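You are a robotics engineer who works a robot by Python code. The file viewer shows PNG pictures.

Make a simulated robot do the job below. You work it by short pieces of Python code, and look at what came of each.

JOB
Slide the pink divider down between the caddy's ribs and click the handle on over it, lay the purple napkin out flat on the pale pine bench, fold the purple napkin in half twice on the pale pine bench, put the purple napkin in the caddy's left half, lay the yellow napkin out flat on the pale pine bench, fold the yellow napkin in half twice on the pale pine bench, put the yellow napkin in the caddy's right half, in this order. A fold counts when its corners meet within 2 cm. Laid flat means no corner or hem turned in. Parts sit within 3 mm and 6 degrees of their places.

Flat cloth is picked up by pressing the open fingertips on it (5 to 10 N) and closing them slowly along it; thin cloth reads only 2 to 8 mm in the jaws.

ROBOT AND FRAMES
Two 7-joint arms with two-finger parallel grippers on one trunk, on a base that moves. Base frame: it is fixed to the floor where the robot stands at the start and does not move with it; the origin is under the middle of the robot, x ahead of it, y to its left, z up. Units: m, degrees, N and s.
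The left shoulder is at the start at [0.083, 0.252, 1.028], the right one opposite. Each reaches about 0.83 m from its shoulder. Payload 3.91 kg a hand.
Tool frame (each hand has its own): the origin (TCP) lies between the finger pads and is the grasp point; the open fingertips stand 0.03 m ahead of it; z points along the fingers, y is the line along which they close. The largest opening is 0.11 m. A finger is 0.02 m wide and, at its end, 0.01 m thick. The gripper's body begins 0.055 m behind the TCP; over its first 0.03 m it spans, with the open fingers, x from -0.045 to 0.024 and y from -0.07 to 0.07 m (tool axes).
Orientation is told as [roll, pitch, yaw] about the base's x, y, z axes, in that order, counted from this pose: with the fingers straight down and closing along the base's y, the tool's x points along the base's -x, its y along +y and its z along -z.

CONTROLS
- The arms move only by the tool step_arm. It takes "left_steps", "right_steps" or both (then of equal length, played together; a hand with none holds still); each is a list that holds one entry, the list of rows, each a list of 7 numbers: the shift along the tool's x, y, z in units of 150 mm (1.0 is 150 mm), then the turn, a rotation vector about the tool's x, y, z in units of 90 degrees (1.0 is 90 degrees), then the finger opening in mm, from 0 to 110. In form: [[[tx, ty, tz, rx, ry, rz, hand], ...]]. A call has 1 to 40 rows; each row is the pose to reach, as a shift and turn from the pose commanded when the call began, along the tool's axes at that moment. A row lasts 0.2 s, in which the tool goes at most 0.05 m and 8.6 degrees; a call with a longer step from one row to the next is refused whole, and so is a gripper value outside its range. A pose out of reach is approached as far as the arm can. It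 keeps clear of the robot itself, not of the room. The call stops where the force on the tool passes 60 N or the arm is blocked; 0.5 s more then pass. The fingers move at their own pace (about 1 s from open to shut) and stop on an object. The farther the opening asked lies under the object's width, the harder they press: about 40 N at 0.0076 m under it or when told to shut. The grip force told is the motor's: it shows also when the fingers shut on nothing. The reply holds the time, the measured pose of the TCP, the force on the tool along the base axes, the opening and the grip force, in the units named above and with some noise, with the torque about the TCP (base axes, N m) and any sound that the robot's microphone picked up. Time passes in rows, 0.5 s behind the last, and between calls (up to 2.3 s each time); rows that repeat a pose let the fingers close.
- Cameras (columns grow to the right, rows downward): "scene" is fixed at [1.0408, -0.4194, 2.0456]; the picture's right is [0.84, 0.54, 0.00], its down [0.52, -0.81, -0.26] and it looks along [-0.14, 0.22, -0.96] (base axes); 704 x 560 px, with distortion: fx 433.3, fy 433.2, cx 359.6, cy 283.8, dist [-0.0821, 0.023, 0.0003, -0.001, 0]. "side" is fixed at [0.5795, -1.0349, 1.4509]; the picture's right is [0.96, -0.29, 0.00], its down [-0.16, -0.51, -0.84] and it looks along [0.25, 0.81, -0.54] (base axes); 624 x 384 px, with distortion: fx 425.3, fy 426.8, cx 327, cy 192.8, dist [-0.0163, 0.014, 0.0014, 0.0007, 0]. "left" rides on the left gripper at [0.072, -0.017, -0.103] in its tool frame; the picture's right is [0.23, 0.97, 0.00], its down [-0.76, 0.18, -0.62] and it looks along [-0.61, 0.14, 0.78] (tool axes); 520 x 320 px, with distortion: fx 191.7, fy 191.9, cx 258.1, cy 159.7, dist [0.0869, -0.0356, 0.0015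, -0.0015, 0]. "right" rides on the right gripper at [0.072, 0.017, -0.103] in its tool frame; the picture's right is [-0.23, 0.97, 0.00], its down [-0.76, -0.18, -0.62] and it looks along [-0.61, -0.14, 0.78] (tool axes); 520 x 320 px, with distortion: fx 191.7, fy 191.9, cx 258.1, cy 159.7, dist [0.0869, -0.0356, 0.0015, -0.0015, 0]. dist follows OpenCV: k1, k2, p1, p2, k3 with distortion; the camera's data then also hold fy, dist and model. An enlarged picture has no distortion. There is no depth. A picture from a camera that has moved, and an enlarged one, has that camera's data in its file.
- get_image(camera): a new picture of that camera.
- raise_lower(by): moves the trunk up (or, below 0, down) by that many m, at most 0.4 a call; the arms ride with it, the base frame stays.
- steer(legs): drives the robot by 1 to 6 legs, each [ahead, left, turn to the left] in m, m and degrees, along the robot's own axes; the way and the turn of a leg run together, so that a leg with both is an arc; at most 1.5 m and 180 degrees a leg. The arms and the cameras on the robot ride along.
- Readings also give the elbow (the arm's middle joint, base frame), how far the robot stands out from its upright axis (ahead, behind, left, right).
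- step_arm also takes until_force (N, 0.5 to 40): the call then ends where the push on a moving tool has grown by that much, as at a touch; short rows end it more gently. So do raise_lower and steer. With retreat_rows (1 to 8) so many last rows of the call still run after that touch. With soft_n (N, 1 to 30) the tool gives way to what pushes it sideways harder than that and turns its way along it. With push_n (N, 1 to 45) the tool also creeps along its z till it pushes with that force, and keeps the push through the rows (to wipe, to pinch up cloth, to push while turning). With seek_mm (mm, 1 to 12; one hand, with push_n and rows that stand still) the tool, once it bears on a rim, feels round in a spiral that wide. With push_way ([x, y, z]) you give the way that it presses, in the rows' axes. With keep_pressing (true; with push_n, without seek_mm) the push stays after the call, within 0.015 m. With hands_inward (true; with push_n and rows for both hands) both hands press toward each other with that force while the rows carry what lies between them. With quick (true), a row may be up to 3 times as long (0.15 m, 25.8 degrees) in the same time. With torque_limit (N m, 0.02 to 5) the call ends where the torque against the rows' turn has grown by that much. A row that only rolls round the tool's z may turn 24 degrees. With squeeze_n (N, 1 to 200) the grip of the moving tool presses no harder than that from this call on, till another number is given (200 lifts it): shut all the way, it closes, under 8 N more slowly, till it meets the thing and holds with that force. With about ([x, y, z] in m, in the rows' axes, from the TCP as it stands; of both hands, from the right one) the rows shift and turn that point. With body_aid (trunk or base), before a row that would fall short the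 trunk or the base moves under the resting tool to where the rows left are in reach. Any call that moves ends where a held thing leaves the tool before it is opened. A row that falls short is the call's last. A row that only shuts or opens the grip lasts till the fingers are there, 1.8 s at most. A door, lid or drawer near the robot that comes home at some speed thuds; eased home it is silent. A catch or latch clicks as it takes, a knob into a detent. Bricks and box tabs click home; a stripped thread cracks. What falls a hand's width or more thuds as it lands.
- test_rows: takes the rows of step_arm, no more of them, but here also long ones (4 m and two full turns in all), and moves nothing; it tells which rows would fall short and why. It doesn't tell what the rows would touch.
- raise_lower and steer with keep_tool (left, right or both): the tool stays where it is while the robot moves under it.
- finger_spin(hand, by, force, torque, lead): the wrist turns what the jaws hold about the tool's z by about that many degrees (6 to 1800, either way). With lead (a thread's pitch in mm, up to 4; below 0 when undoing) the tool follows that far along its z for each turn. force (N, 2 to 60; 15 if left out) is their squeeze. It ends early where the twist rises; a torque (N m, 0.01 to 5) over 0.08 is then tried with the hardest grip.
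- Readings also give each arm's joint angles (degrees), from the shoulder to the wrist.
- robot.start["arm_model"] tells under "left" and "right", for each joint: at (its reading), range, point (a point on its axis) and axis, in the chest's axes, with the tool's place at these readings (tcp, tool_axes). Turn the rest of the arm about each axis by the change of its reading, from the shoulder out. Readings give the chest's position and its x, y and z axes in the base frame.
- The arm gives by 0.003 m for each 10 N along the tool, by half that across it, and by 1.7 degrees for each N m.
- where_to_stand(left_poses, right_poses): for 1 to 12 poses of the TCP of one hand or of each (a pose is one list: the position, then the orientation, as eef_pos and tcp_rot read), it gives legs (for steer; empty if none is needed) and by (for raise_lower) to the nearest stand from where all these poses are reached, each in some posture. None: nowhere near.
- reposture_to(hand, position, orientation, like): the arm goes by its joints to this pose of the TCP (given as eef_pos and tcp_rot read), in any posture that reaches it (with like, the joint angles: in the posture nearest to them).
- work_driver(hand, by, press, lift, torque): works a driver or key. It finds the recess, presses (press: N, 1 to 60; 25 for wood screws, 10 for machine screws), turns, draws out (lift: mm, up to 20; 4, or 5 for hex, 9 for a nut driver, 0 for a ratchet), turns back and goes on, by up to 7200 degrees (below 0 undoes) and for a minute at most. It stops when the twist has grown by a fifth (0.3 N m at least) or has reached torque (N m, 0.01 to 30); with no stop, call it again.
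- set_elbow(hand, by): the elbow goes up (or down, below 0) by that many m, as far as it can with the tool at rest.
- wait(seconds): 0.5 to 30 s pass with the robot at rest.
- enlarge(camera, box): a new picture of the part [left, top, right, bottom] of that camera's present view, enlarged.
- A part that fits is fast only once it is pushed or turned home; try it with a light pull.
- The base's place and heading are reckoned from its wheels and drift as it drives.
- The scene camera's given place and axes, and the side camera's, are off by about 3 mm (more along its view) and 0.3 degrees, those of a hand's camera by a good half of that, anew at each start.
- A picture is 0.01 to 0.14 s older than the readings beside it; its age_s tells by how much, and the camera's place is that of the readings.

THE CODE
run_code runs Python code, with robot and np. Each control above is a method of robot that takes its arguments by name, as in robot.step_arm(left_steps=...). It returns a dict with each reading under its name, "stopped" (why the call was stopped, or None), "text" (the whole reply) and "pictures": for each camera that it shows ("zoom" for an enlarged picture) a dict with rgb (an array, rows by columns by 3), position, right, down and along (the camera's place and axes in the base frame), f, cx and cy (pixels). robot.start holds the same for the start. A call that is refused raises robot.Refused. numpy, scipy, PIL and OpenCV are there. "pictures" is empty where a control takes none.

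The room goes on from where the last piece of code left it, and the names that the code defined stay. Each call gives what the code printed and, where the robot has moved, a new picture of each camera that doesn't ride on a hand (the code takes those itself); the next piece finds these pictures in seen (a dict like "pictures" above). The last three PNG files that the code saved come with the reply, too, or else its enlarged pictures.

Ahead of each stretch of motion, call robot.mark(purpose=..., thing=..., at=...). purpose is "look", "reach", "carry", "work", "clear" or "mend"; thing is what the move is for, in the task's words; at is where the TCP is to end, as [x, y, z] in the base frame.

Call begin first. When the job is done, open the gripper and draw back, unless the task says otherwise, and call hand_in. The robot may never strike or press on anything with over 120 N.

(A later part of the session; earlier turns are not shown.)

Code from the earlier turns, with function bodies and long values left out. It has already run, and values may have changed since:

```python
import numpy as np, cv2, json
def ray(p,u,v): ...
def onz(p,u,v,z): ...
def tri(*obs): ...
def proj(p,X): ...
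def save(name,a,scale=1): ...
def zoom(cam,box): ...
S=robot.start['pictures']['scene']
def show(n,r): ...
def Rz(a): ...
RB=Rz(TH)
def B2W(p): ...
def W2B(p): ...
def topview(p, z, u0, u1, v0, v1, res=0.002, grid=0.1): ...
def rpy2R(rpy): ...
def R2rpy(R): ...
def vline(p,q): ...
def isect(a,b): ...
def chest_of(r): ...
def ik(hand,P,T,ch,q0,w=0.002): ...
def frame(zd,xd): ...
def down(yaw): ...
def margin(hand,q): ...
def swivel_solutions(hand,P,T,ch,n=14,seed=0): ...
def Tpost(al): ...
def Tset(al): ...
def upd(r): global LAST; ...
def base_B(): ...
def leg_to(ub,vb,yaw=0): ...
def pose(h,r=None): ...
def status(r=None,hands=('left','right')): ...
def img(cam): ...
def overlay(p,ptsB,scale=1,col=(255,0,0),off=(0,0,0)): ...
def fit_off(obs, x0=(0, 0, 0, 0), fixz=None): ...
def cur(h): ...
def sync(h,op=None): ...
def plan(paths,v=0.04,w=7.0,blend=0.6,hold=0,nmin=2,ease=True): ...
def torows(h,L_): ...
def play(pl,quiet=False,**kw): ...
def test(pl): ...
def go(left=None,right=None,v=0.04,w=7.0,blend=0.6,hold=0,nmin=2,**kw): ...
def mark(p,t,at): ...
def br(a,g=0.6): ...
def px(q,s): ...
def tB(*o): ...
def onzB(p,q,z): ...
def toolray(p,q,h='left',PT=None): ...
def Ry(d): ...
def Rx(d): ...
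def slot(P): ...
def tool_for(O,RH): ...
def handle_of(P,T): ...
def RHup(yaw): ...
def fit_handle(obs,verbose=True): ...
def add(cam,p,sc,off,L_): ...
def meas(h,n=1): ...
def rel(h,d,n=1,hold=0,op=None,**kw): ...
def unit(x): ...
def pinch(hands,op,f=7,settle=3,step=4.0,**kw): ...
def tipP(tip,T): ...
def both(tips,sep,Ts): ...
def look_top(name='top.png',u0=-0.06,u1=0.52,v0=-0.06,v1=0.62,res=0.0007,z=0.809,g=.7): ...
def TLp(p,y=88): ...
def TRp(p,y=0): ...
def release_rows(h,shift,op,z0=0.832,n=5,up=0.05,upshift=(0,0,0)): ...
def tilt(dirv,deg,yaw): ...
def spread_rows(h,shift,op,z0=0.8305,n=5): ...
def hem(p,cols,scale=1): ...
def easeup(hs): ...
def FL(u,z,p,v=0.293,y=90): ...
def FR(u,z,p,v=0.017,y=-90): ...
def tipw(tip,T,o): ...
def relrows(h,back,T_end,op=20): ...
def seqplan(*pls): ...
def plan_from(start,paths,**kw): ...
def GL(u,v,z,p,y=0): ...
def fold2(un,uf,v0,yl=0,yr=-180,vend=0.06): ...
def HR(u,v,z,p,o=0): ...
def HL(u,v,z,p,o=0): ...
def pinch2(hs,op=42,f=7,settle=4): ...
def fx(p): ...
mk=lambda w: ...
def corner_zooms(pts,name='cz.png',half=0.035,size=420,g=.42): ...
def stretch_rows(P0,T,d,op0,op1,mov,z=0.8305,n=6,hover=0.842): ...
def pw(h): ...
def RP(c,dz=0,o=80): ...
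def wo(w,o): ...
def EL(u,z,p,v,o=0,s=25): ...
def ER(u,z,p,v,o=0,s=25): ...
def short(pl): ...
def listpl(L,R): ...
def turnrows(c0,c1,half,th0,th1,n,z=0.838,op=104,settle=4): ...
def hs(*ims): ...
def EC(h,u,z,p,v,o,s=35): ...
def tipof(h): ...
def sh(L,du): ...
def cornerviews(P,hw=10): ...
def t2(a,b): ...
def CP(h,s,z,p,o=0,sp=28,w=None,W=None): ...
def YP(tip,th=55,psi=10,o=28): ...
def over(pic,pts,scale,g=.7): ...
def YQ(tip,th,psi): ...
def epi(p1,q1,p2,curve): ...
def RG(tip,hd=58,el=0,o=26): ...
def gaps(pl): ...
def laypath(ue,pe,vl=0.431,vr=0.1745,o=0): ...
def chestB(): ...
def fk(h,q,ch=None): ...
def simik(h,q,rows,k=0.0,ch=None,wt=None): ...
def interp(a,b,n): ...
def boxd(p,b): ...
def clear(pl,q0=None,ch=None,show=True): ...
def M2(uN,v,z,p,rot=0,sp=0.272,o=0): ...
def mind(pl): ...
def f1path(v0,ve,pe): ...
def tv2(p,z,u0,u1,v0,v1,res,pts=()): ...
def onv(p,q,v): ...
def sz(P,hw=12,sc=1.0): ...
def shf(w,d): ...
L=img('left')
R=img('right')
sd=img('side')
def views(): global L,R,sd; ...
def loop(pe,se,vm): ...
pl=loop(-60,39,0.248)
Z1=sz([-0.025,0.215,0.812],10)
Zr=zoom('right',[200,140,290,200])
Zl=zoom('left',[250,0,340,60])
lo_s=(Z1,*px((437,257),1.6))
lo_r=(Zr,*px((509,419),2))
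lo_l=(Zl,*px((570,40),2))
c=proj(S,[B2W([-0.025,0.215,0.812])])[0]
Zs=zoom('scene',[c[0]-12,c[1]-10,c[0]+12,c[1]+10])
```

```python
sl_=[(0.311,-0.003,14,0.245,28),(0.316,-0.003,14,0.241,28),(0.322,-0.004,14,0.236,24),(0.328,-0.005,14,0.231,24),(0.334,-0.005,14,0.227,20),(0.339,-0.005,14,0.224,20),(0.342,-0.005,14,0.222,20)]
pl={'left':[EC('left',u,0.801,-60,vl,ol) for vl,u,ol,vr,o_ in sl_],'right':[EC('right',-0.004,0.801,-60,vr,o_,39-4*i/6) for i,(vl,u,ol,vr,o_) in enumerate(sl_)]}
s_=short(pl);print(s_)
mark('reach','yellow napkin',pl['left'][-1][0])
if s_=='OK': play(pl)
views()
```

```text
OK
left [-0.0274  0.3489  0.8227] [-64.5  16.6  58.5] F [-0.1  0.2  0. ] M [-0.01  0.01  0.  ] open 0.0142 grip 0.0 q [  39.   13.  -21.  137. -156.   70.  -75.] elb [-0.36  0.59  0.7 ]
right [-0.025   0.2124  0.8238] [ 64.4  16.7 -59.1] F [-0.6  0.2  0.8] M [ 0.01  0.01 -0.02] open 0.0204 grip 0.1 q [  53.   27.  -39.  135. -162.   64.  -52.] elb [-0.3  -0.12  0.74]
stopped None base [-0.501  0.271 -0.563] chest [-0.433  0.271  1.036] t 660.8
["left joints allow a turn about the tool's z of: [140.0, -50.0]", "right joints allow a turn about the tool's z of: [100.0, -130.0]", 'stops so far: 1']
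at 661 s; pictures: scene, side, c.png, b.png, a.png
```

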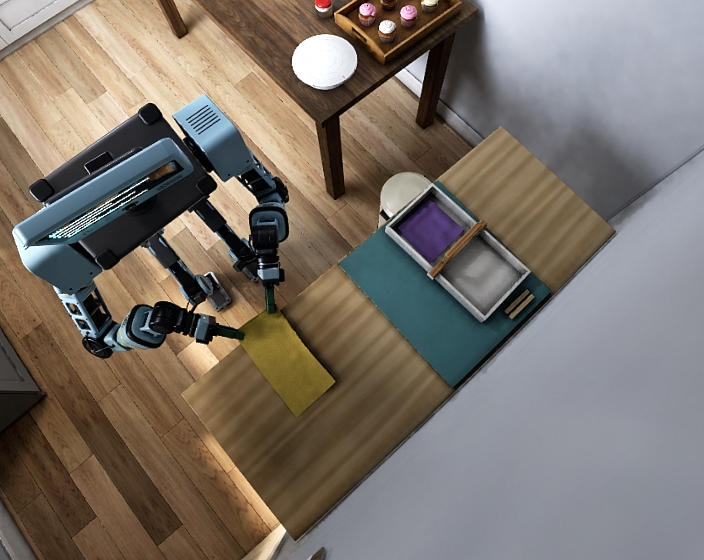

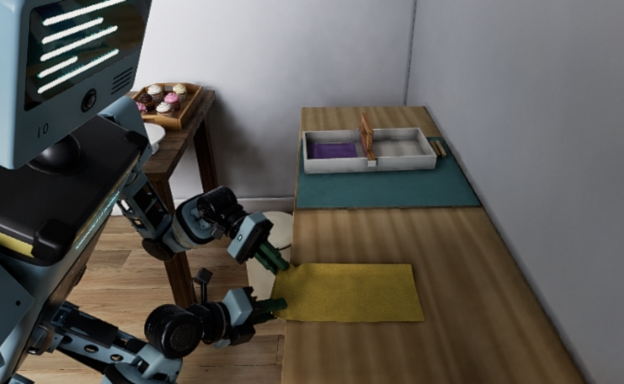

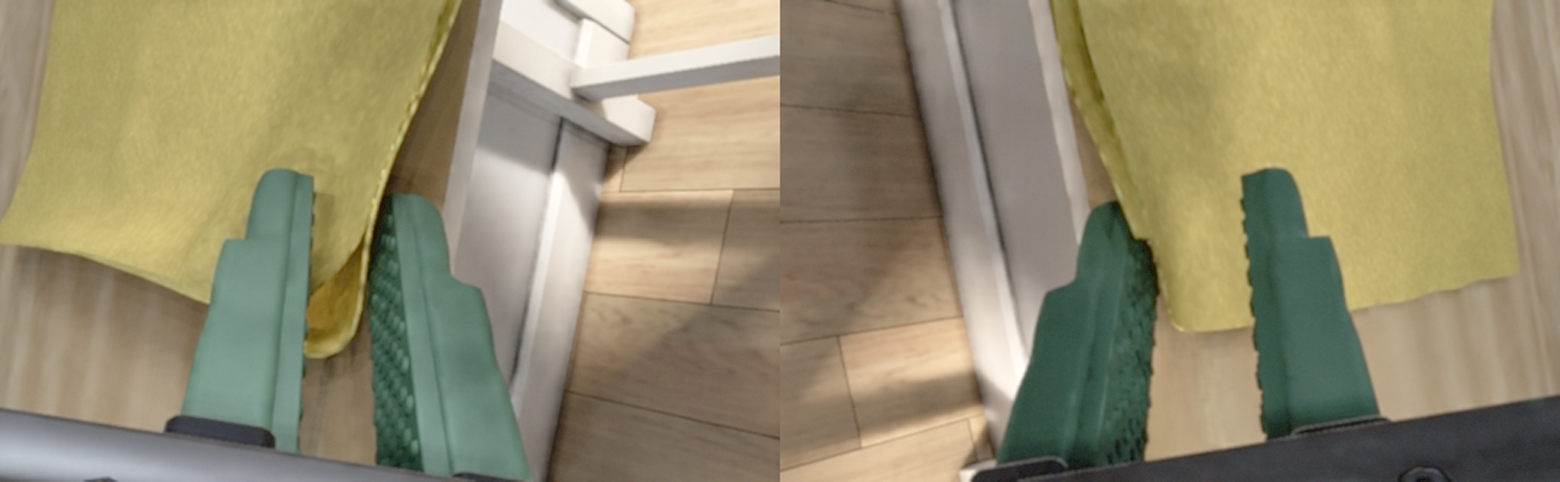

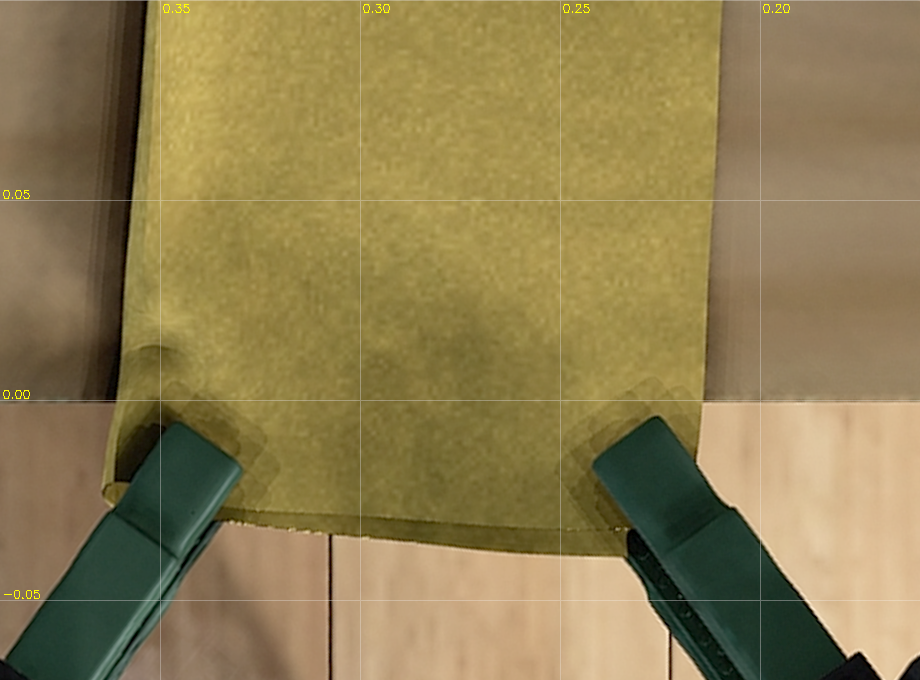

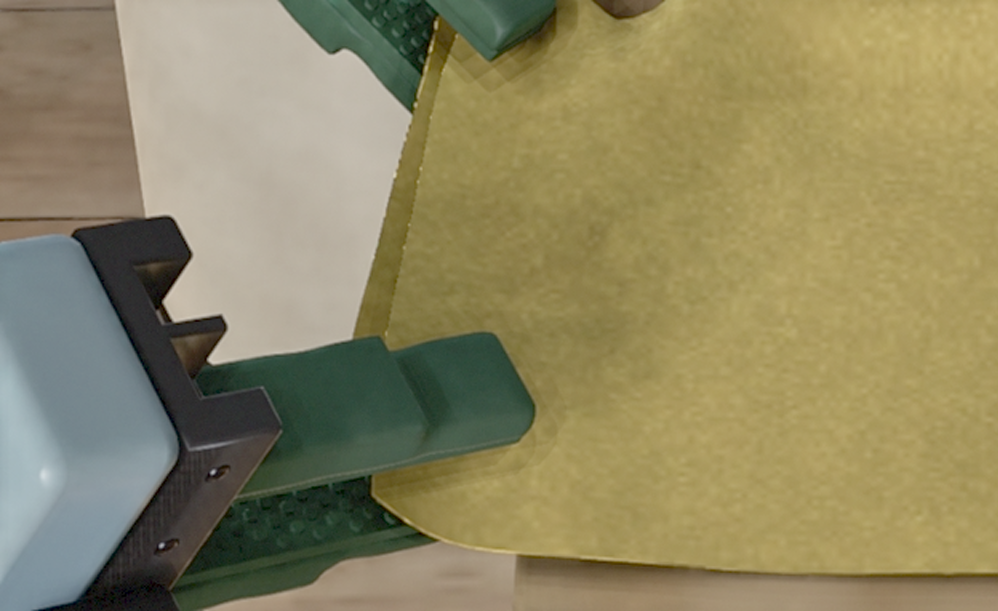

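```python
def ECr(c,roll,o,p=-60,s=35):
    """left hand; c: outer end corner of the jaws' middle plane"""
    T=Rx(roll)@Ry(p)@Rx(-s)@down(90);return (tipP(np.array(c)+0.010*T[:,0],T),T,o)
n0=np.array([-0.5,0,-0.866])
c0=np.array([-0.005,0.342,0.801])
rowsL=[ECr(c0-n0*0.011,0,22),ECr(c0-n0*0.015+[0,0,0],0,30),ECr(c0-n0*0.018+[0,0.001,0],4,36),ECr([0.003,0.347,0.817],11,36),ECr([0.002,0.351,0.817],18,36),ECr([0.002,0.355,0.817],25,36),ECr([0.001,0.359,0.817],32,36),ECr([0.001,0.362,0.817],38,36),ECr([0.001,0.363,0.817],41,36)]
rowsR=[EC('right',-0.004,0.801,-60,0.222+0.013*min(1,i/6),20,35+2*min(1,i/6)) for i in range(1,10)]
pl={'left':rowsL,'right':rowsR}
s_=short(pl);print(s_,mind(pl).min());clear(pl)
mark('reach','yellow napkin',pl['left'][-1][0])
if s_=='OK': play(pl)
def views(v0=0.18,v1=0.41):
    global L,R,sd
    L=img('left');R=img('right');sd=img('side')
    save('c.png',hs(zoom('left',[170,70,370,195])['rgb'],zoom('right',[150,70,350,195])['rgb']),1.5)
    look_top(name='b.png',u0=-0.07,u1=0.10,v0=v0,v1=v1,res=0.00025)
    save('a.png',br(sz([-0.005,0.29,0.815],32)['rgb'],.5),1.6)
views()
```

```text
OK 0.089
left min clear 0.125 ('bench', 8) end q [  75.   27.  -54.  137. -164.  103.  -62.] elb [-0.2   0.65  0.8 ] maxerr 0.0000
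right min clear 0.126 ('bench', 5) end q [  53.   26.  -40.  134. -161.   62.  -52.] elb [-0.3  -0.11  0.74] maxerr 0.0000
left [-0.0263  0.3604  0.8345] [-43.5 -19.   58.3] F [-0.1  0.5  0. ] M [ 0.03  0.02 -0.03] open 0.0363 grip 0.1 q [  75.   27.  -53.  137. -164.  103.  -62.] elb [-0.2   0.65  0.8 ]
right [-0.0246  0.2274  0.824 ] [ 65.2  17.4 -57.1] F [ 0.3 -0.3 -0.5] M [-0.03  0.01  0.01] open 0.0204 grip 0.0 q [  53.   26.  -40.  134. -162.   62.  -52.] elb [-0.3  -0.11  0.74]
stopped None base [-0.501  0.271 -0.563] chest [-0.433  0.271  1.036] t 663.2
["left joints allow a turn about the tool's z of: [200.0, -230.0]", "right joints allow a turn about the tool's z of: [100.0, -130.0]", 'stops so far: 1']
at 663 s; pictures: scene, side, c.png, b.png, a.png
```

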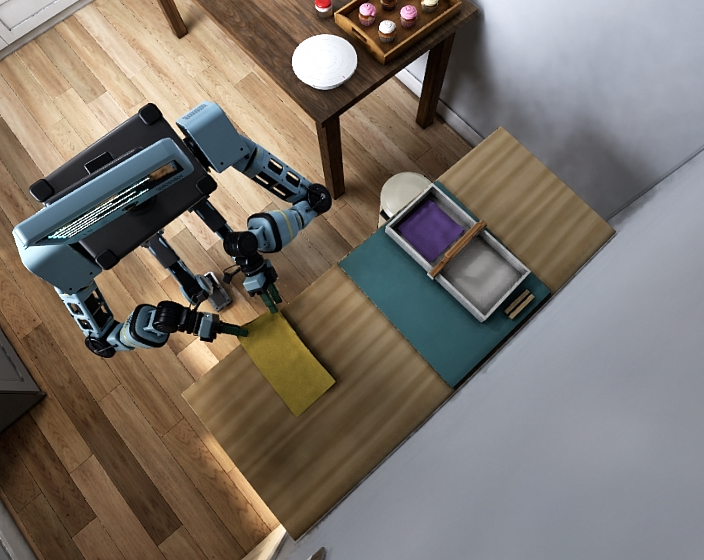

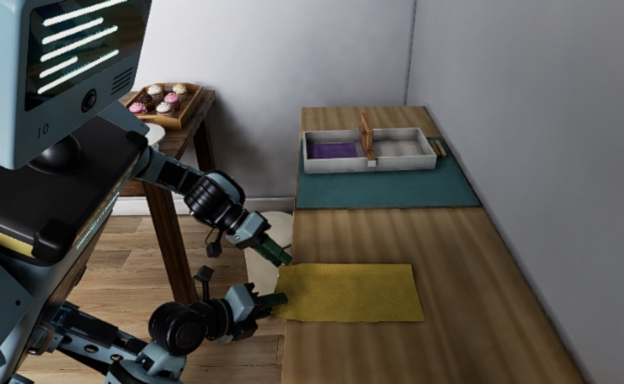

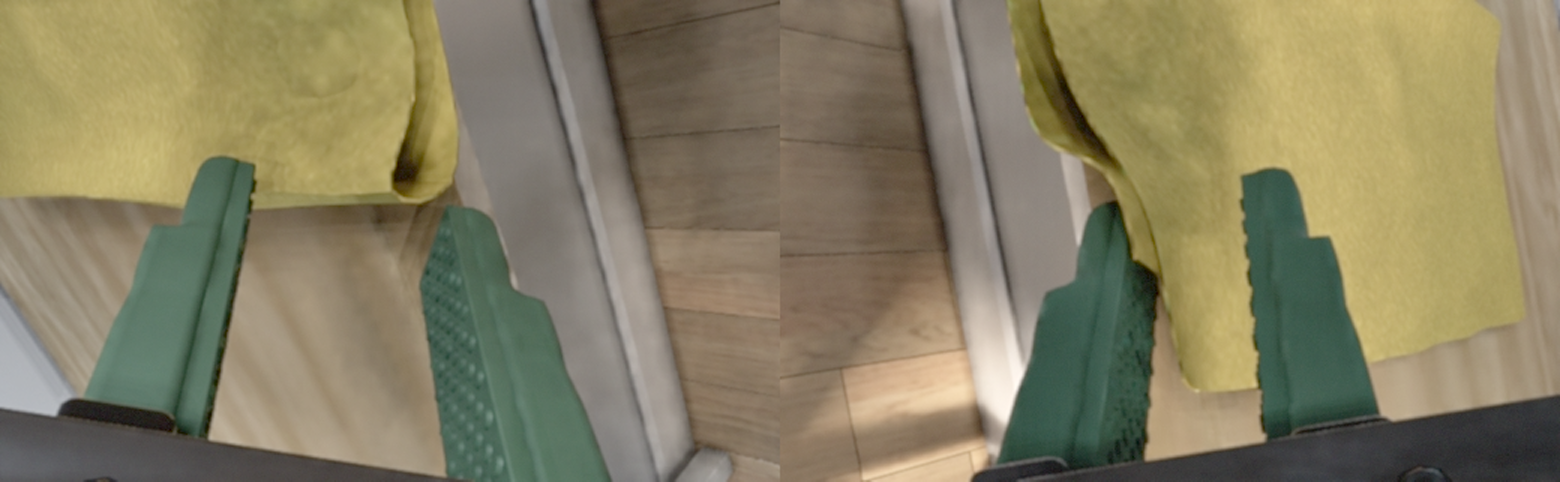

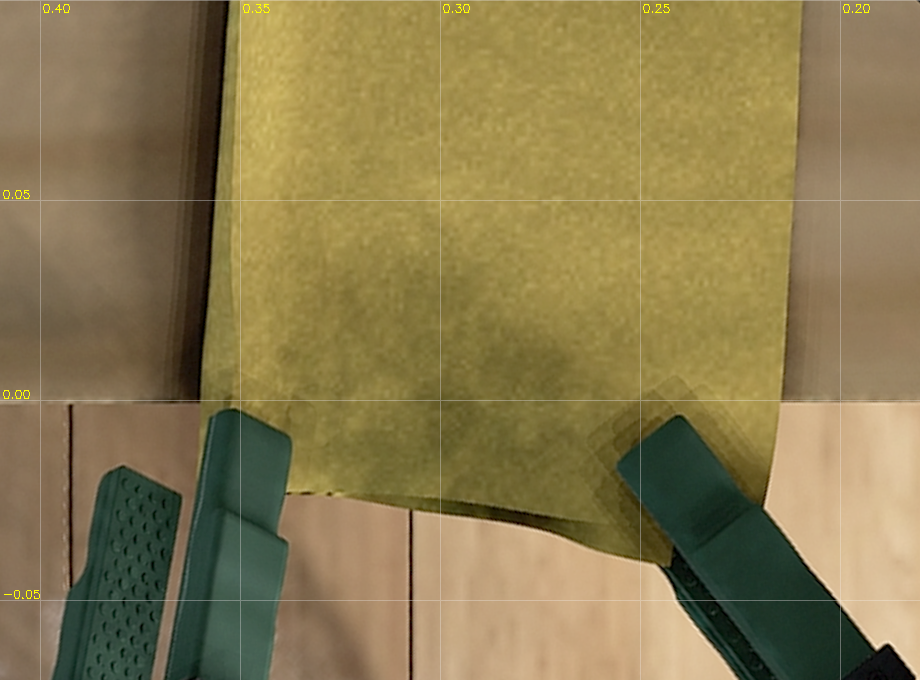

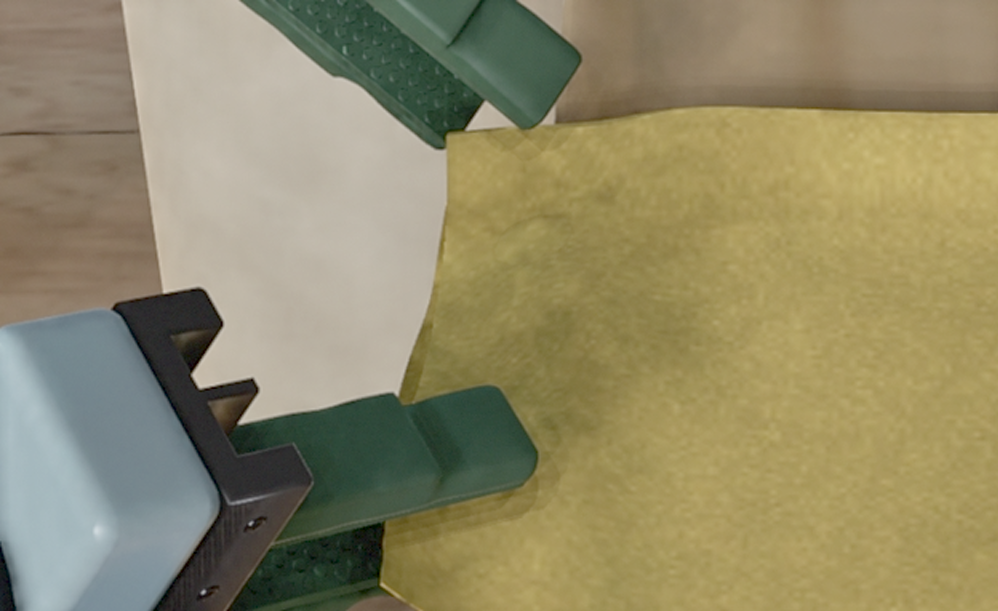

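```python
Zl=zoom('left',[240,100,320,150]);save('a.png',br(Zl['rgb'],.55),2)
Z1=sz([-0.02,0.35,0.805],10);save('b.png',br(Z1['rgb'],.45),1.6)
Zr=zoom('right',[195,0,305,90]);save('c.png',br(Zr['rgb'],.55),2)
```

```text
at 663 s; pictures: a.png, b.png, c.png
```

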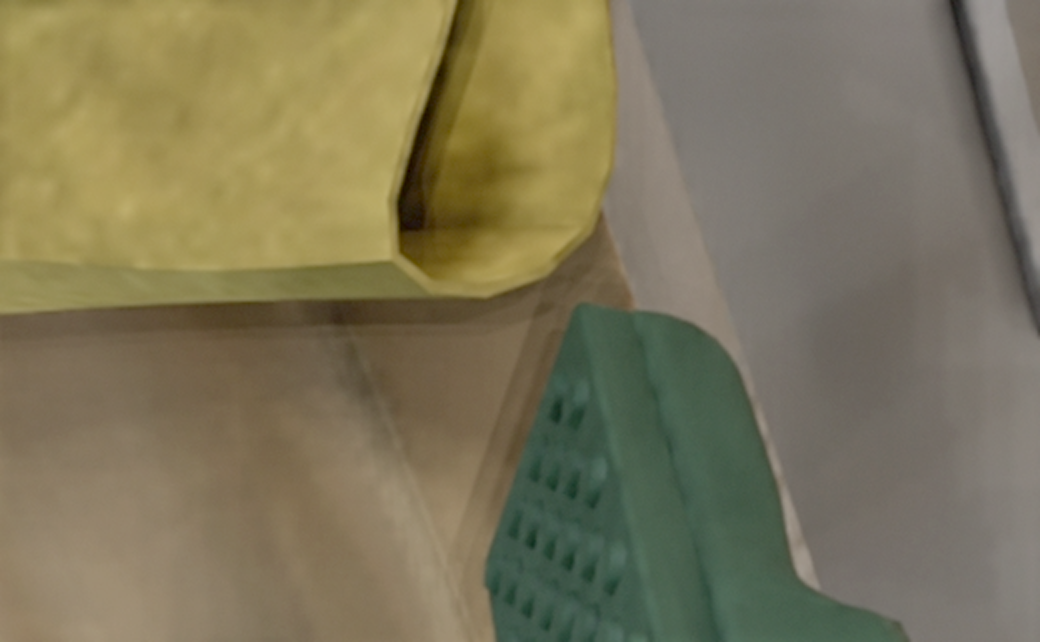

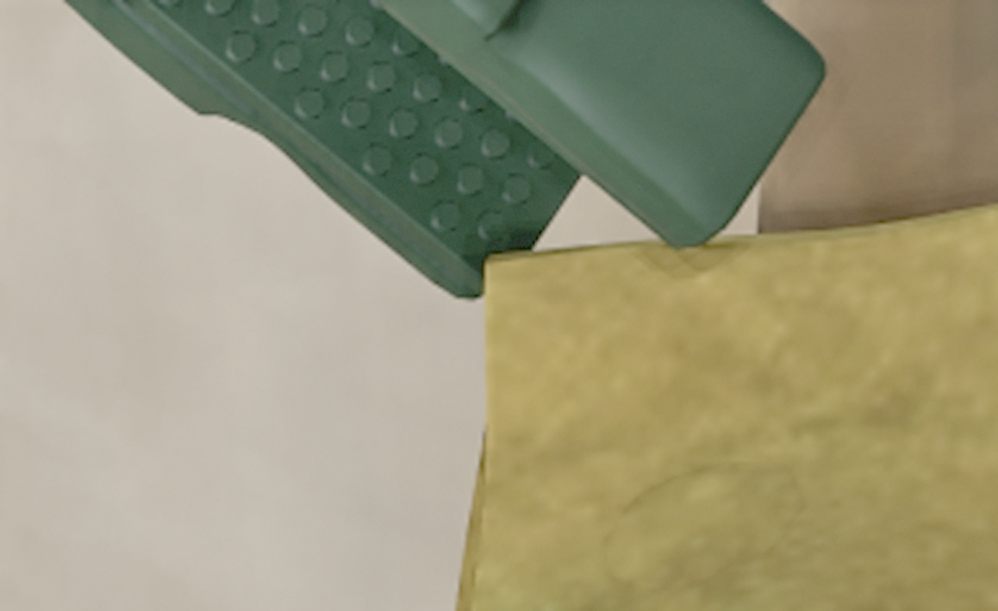

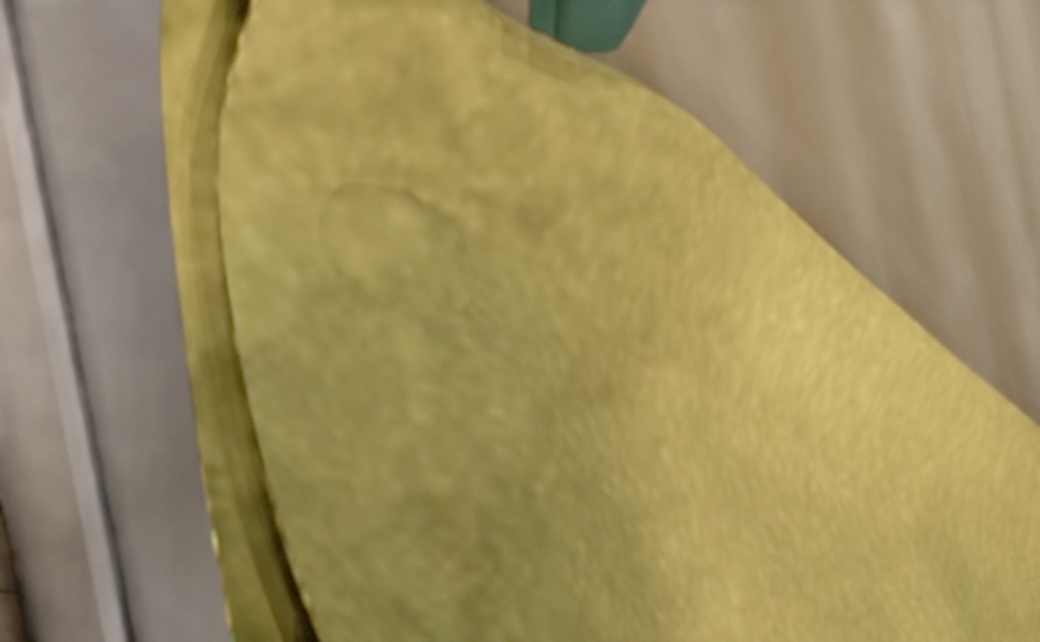

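```python
X8,e=tB((Zl,*px((398,260),2)),(Z1,*px((486,263),1.6)));print(X8,e)
def onu(p,q,u):
    o,d=ray(p,*q);o=W2B(o);d=RB.T@d;return o+d*(u-o[0])/d[0]
for q in ((398,260),(435,290),(485,295),(545,275),(590,230),(612,160),(610,20),(390,200),(415,120),(455,10)): print(q,[np.round(onu(Zl,px(q,2),u),4)[1:] for u in (-0.016,-0.020)])
P,T=pose('left');print('lower pad inner corner model',P+T@np.array([0.01,0.018,0.03]),'seen',onu(Zl,px((582,305),2),-0.020))
print(tB((Zl,*px((582,305),2)),(Z1,*px((505,290),1.6))))
```

```text
[-0.0227  0.349   0.8131] [0.1, 0.1]
(398, 260) [array([0.3515, 0.8079]), array([0.3499, 0.8109])]
(435, 290) [array([0.3544, 0.8062]), array([0.3527, 0.8093])]
(485, 295) [array([0.3565, 0.8028]), array([0.3548, 0.806 ])]
(545, 275) [array([0.3577, 0.7979]), array([0.356 , 0.8013])]
(590, 230) [array([0.357 , 0.7933]), array([0.3553, 0.7969])]
(612, 160) [array([0.3541, 0.7898]), array([0.3525, 0.7935])]
(610, 20) [array([0.3465, 0.7864]), array([0.3452, 0.7902])]
(390, 200) [array([0.3482, 0.8069]), array([0.3468, 0.81  ])]
(415, 120) [array([0.345 , 0.8032]), array([0.3437, 0.8064])]
(455, 10) [array([0.3408, 0.7976]), array([0.3397, 0.801 ])]
lower pad inner corner model [-0.0189  0.3578  0.799 ] seen [-0.02    0.3589  0.7994]
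(array([-0.0223,  0.3579,  0.8015]), [0.1, 0.1])
at 663 s; pictures: none, as the robot has not moved
```

```python
def ECl(c,roll,o,p=-60,s=35):
    T=Rx(roll)@Ry(p)@Rx(-s)@down(90);return (tipP(np.array(c)+0.010*T[:,0]-T[:,1]*o/2000,T),T,o)
seq=[(-0.008,0.374,0.797,44,40),(-0.007,0.373,0.787,52,38),(-0.005,0.367,0.780,58,36),(-0.003,0.360,0.778,58,35),(-0.002,0.3585,0.784,51,35),(-0.002,0.3585,0.791,43,35),(-0.002,0.3585,0.798,35,35),(-0.001,0.3585,0.804,27,35)]
pl={'left':[ECl([u,v,z],r,o) for u,v,z,o,r in seq]}
s_=short(pl);print(s_)
mark('reach','yellow napkin',pl['left'][-1][0])
if s_=='OK': play(pl)
views()
```

```text
OK
left [-0.0202  0.3498  0.831 ] [-46.7 -13.5  58.9] F [ 0.  -0.1  0.1] M [-0.   -0.03  0.03] open 0.0273 grip 0.0 q [  77.   30.  -56.  136. -161.   96.  -55.] elb [-0.2   0.67  0.81]
stopped None base [-0.501  0.271 -0.563] chest [-0.434  0.27   1.035] t 665.2
["left joints allow a turn about the tool's z of: [200.0, -230.0]", 'stops so far: 1']
at 665 s; pictures: scene, side, c.png, b.png, a.png
```

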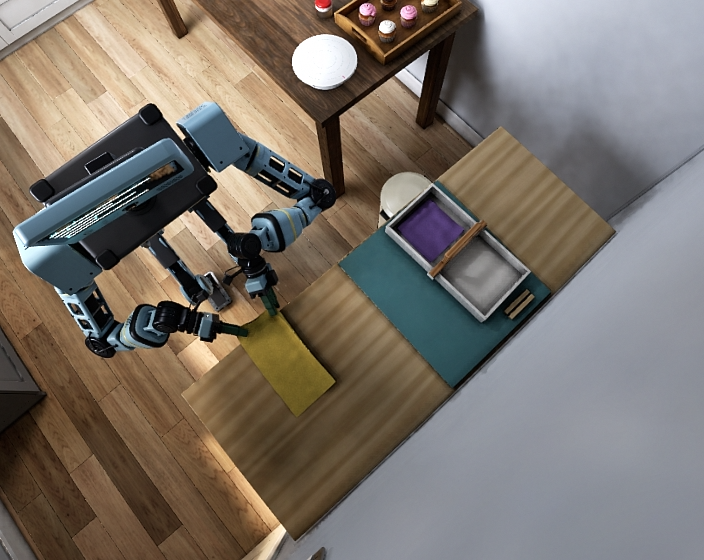

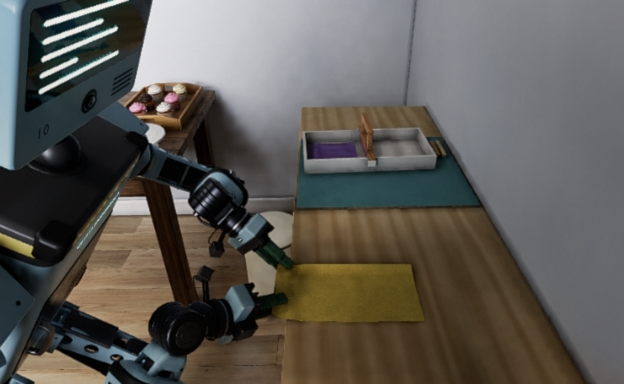

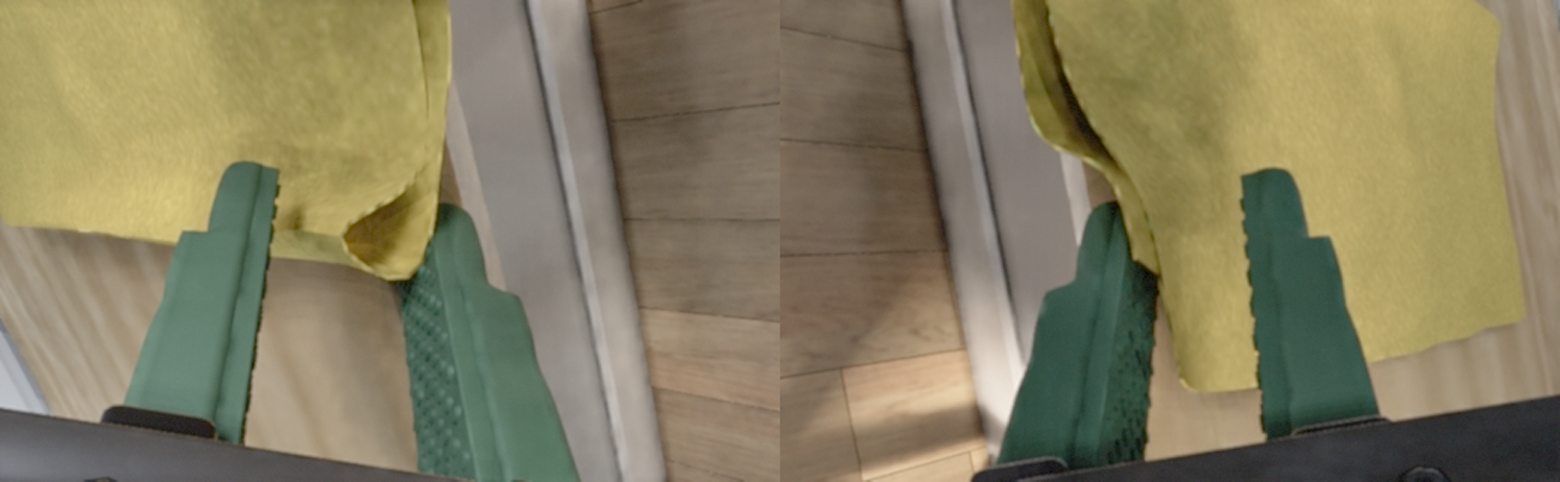

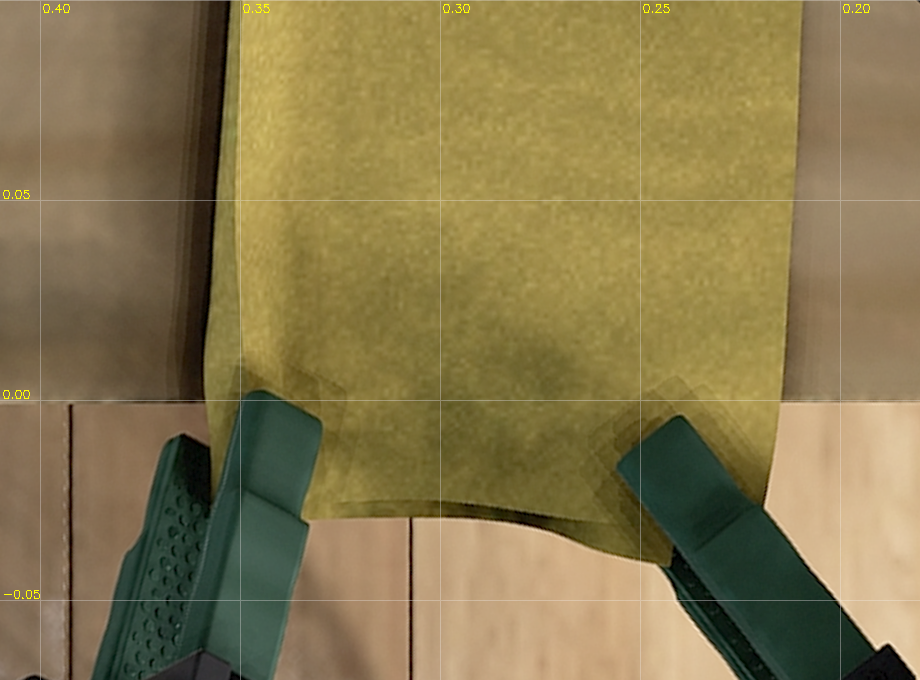

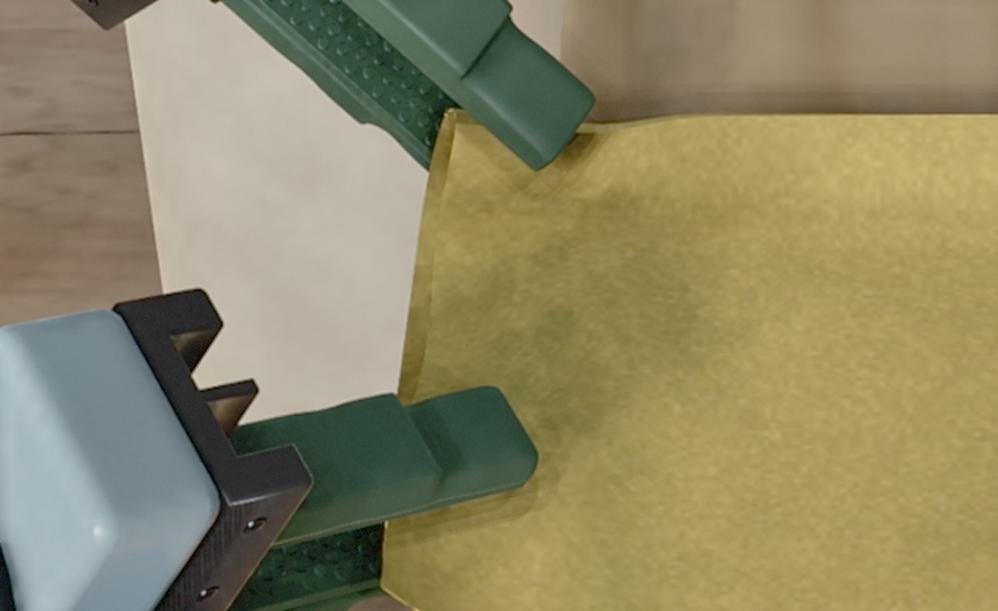

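```python
Zl=zoom('left',[235,100,315,150]);Z1=sz([-0.02,0.35,0.82],10)
save('a.png',br(Zl['rgb'],.55),2);save('b.png',br(Z1['rgb'],.45),1.6)
for r in (-10,-20,-30):
  for p in (-60,-50):
    pl=plan({'left':[ECl([-0.001,0.3585,0.81],r,14,p=p)]},w=6);print(r,p,short(pl))
```

```text
-10 -60 OK
-10 -50 OK
-20 -60 OK
-20 -50 OK
-30 -60 OK
-30 -50 OK
at 665 s; pictures: scene, side, a.png, b.png
```

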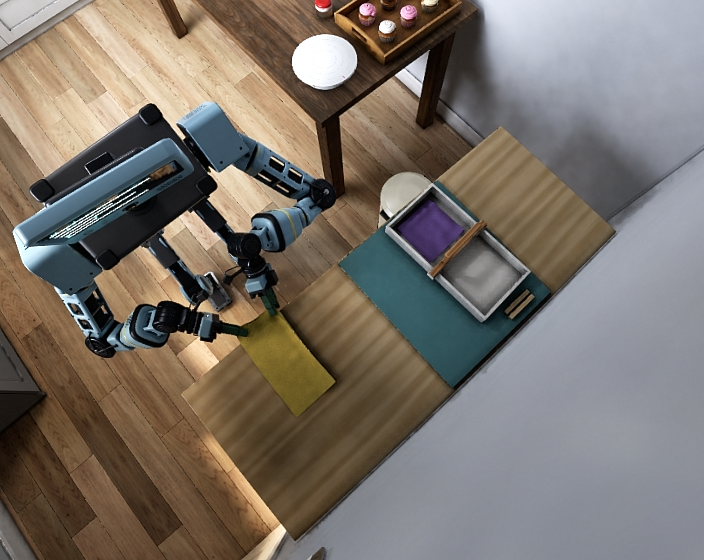

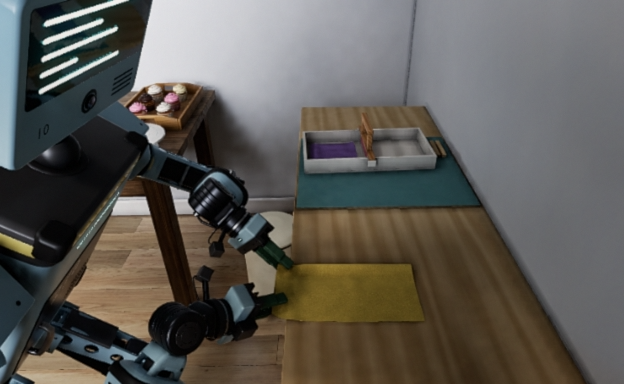

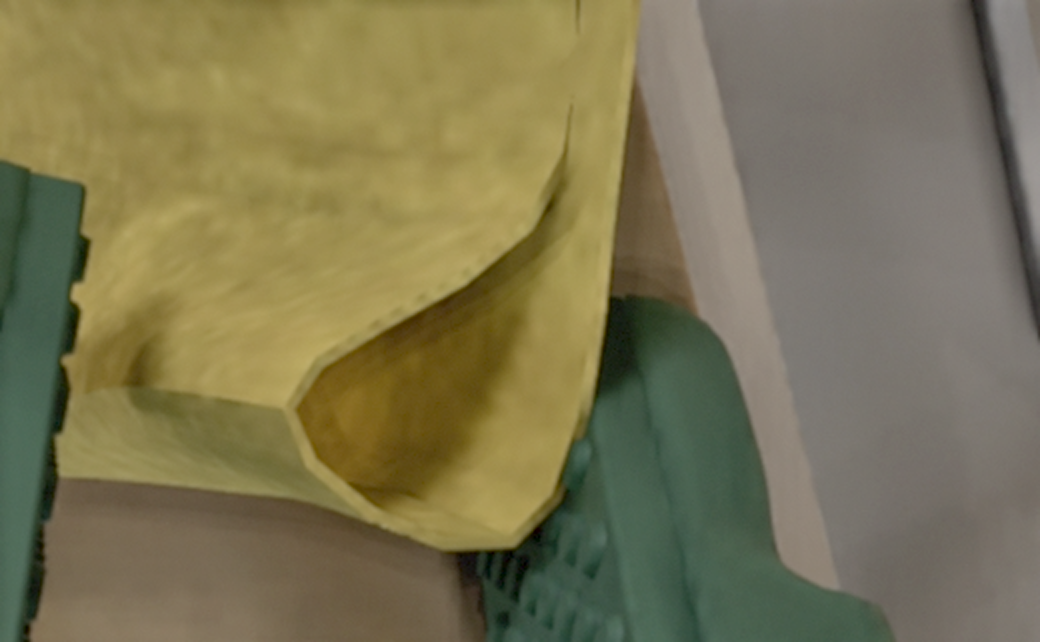

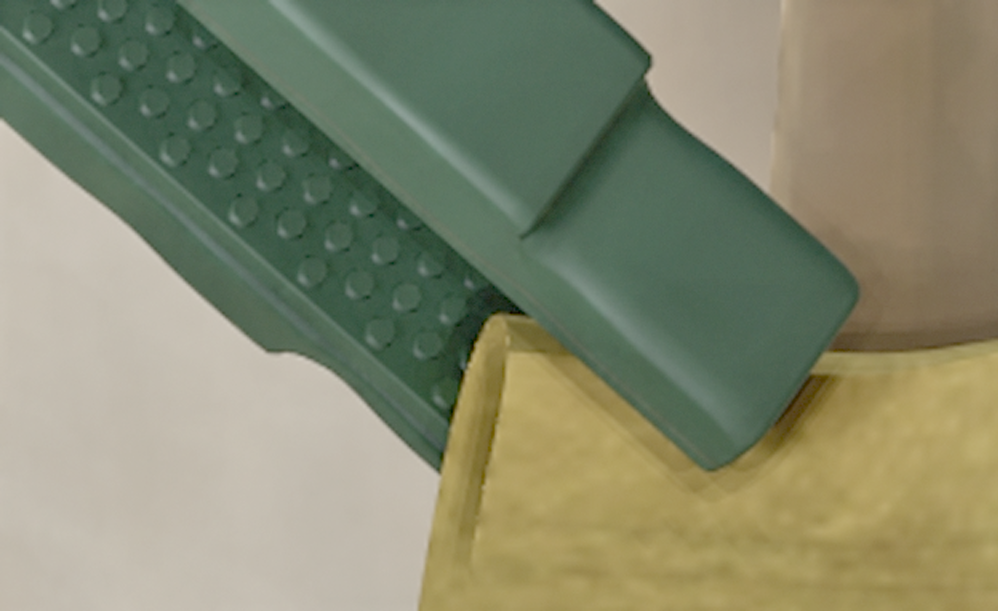

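```python
P,T=pose('left')
X8,e=tB((Zl,*px((288,410),2)),(Z1,*px((508,350),1.6)));print('col8',X8,e,np.round(T.T@(X8-P),4))
hem=[px(q,1.6) for q in [(508,350),(506,325),(497,314),(485,325),(465,385),(445,450),(430,540)]]
for q in ((310,462),(378,518),(445,548),(515,545),(560,495),(583,425)):
    X,e,_=epi(Zl,px(q,2),Z1,hem);print(q,X,e,_,np.round(T.T@(X-P),4))
```

```text
col8 [-0.0191  0.3393  0.826 ] [0.2, 0.2] [ 0.0094 -0.0023  0.0066]
(310, 462) [-0.0195  0.3422  0.8261] 0.0 (316, 203) [ 0.0072 -0.0007  0.0055]
(378, 518) [-0.0206  0.3463  0.8238] 0.1 (311, 197) [0.0049 0.0035 0.0053]
(445, 548) [-0.021   0.3496  0.8206] 0.0 (312, 198) [0.0031 0.0076 0.0064]
(515, 545) [-0.0207  0.3517  0.8159] 0.0 (317, 212) [0.0023 0.0119 0.0093]
(560, 495) [-0.024   0.3491  0.8146] 0.0 (294, 231) [0.0064 0.0131 0.0084]
(583, 425) [-0.025   0.3459  0.8127] 0.0 (286, 256) [0.01   0.0134 0.0097]
at 665 s; pictures: none, as the robot has not moved
```

```python
P0,T0,_=cur('left');n_=T0[:,1];x_=T0[:,0]
rows=[(P0+n_*(27-o)/2000+x_*dx,T0,o) for o,dx in ((22,0.002),(17,0.004),(13,0.005),(13,0.005))]
Bp=np.array([-0.022,0.344,0.811]);P1=rows[-1][0]
for k in range(1,11):
    Q=Rx(-6*k);rows.append((Bp+Q@(P1-Bp)+np.array([0,0.0003*k,0.0004*k]),Q@T0,13))
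pl={'left':rows};s_=short(pl);print(s_);clear(pl)
P,T,o=rows[-1];print('corners',[np.round(P+T@np.array([x,y,0.03]),4) for x in (-.01,.01) for y in (-.0065,.0065)])
print('body',np.round([P+T@np.array([x,y,-0.055]) for x in (-.045,.024) for y in (-.07,.07)],3))
mark('work','yellow napkin',P)
if s_=='OK': play(pl)
views()
```

```text
OK
left min clear 0.111 ('bench', 13) end q [  42.   40.  -34.  133. -161.   28.  -34.] elb [-0.35  0.72  0.76] maxerr 0.0000
corners [array([0.003 , 0.3498, 0.8122]), array([-0.0035,  0.3451,  0.802 ]), array([-0.0069,  0.3374,  0.8243]), array([-0.0134,  0.3327,  0.8141])]
body [[-0.008  0.454  0.852]
 [-0.078  0.402  0.742]
 [-0.042  0.411  0.894]
 [-0.112  0.36   0.784]]
left [-0.0268  0.349   0.8264] [-46.8 -13.6  58.9] F [ 0.4  0.2 -0.2] M [0.01 0.01 0.  ] open 0.0126 grip 0.0 q [  76.   30.  -57.  137. -162.   96.  -54.] elb [-0.2   0.67  0.81]
stopped stopped in row 6 (left hand): the held thing left the tool; the commanded pose is now the measured one base [-0.501  0.271 -0.563] chest [-0.434  0.27   1.035] t 666.7
["left joints allow a turn about the tool's z of: [200.0, -230.0]", 'stops so far: 1', 'stopped in row 6 (left hand): the held thing left the tool; the commanded pose is now the measured one']
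at 667 s; pictures: scene, side, c.png, b.png, a.png
```

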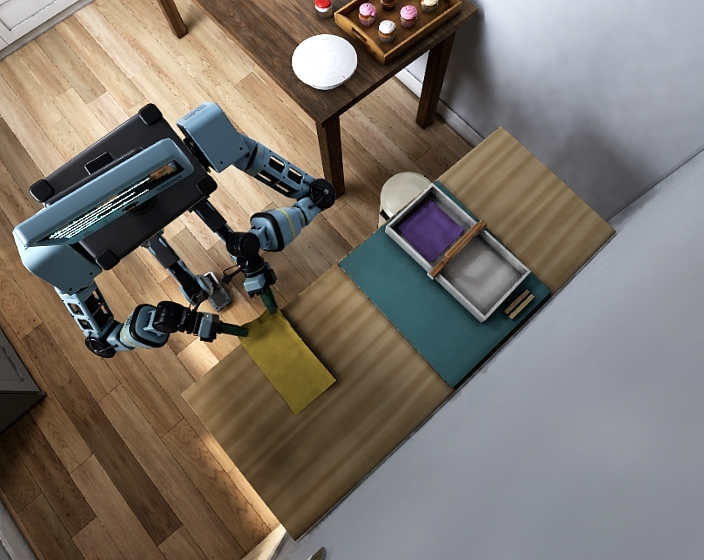

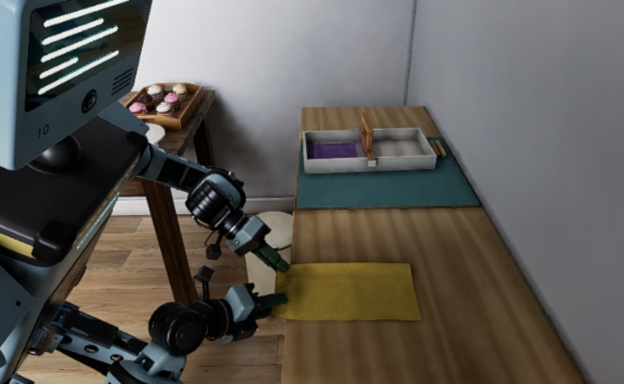

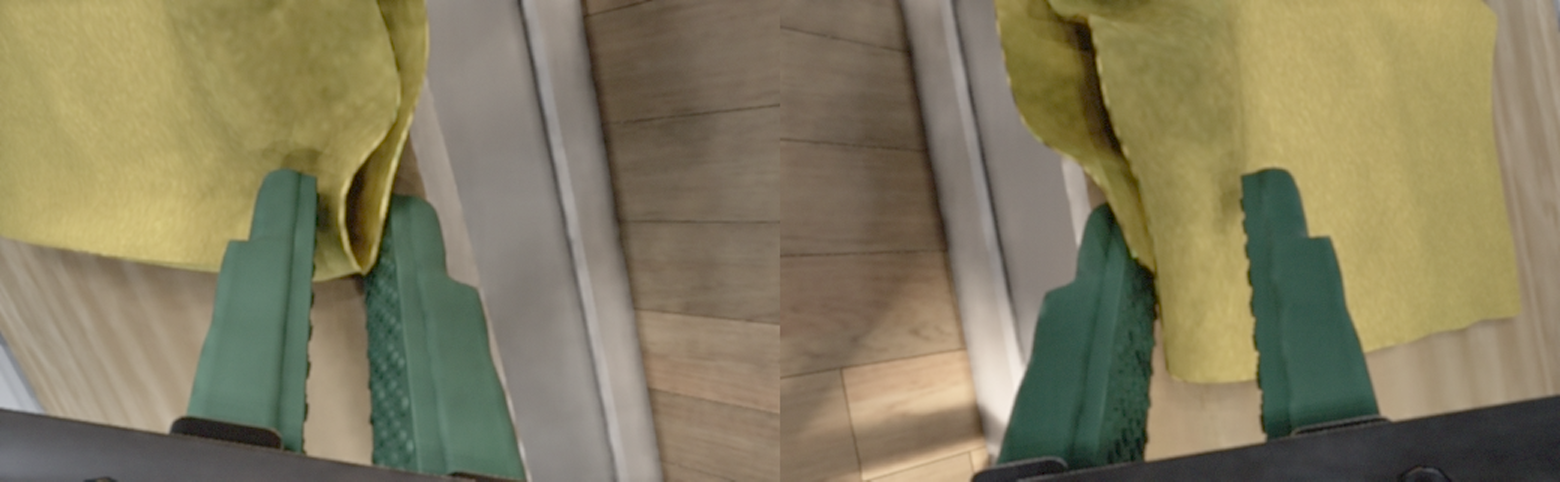

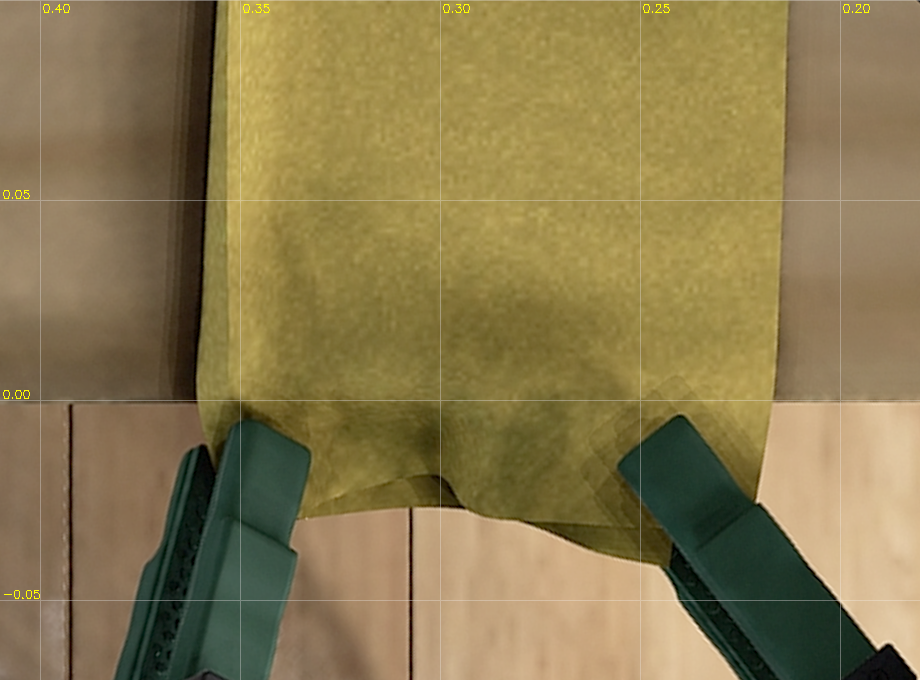

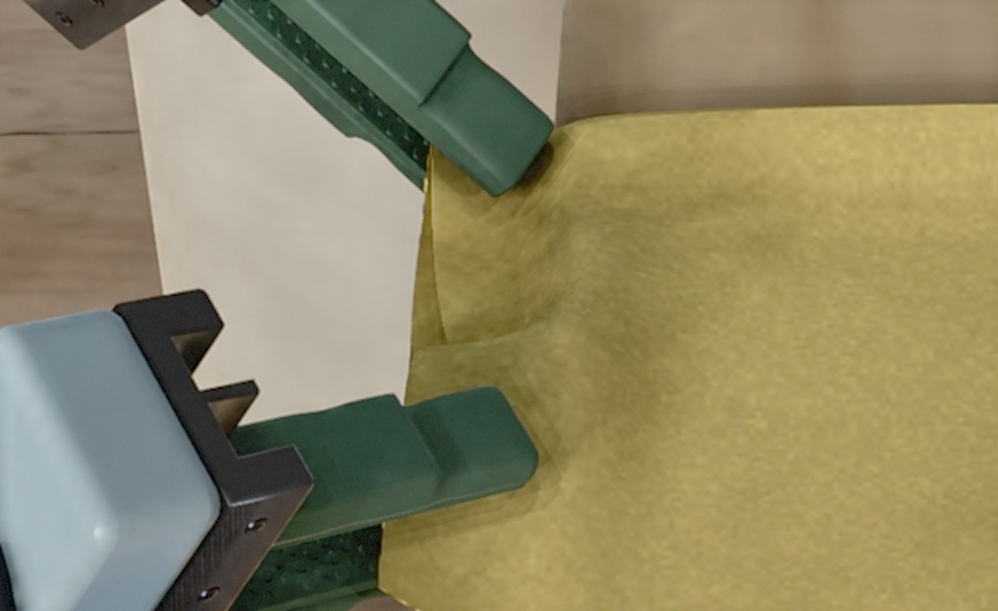

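```python
sync('left',13)
pl={'right':[EC('right',-0.004,0.801+0.002*min(1,i/3),-60,0.235-0.015*i/6,20,37-2*i/6) for i in range(1,7)]}
s_=short(pl);print(s_)
mark('mend','yellow napkin',pl['right'][-1][0])
if s_=='OK': play(pl)
views()
Zr=zoom('right',[205,100,295,175]);Z1=sz([-0.025,0.22,0.812],11)
save('a.png',np.hstack([br(Zr['rgb'],.55),br(Z1['rgb'],.45)[:Zr['rgb'].shape[0]]]),1.35)
```

```text
OK
right [-0.0238  0.2116  0.8264] [ 65.   16.8 -59. ] F [0.4 0.4 0.1] M [0.   0.02 0.01] open 0.0204 grip 0.1 q [  53.   27.  -39.  136. -162.   64.  -52.] elb [-0.31 -0.12  0.74]
stopped None base [-0.501  0.271 -0.563] chest [-0.434  0.27   1.035] t 668.1
["right joints allow a turn about the tool's z of: [100.0, -130.0]", 'stops so far: 1']
at 668 s; pictures: scene, side, c.png, b.png, a.png
```

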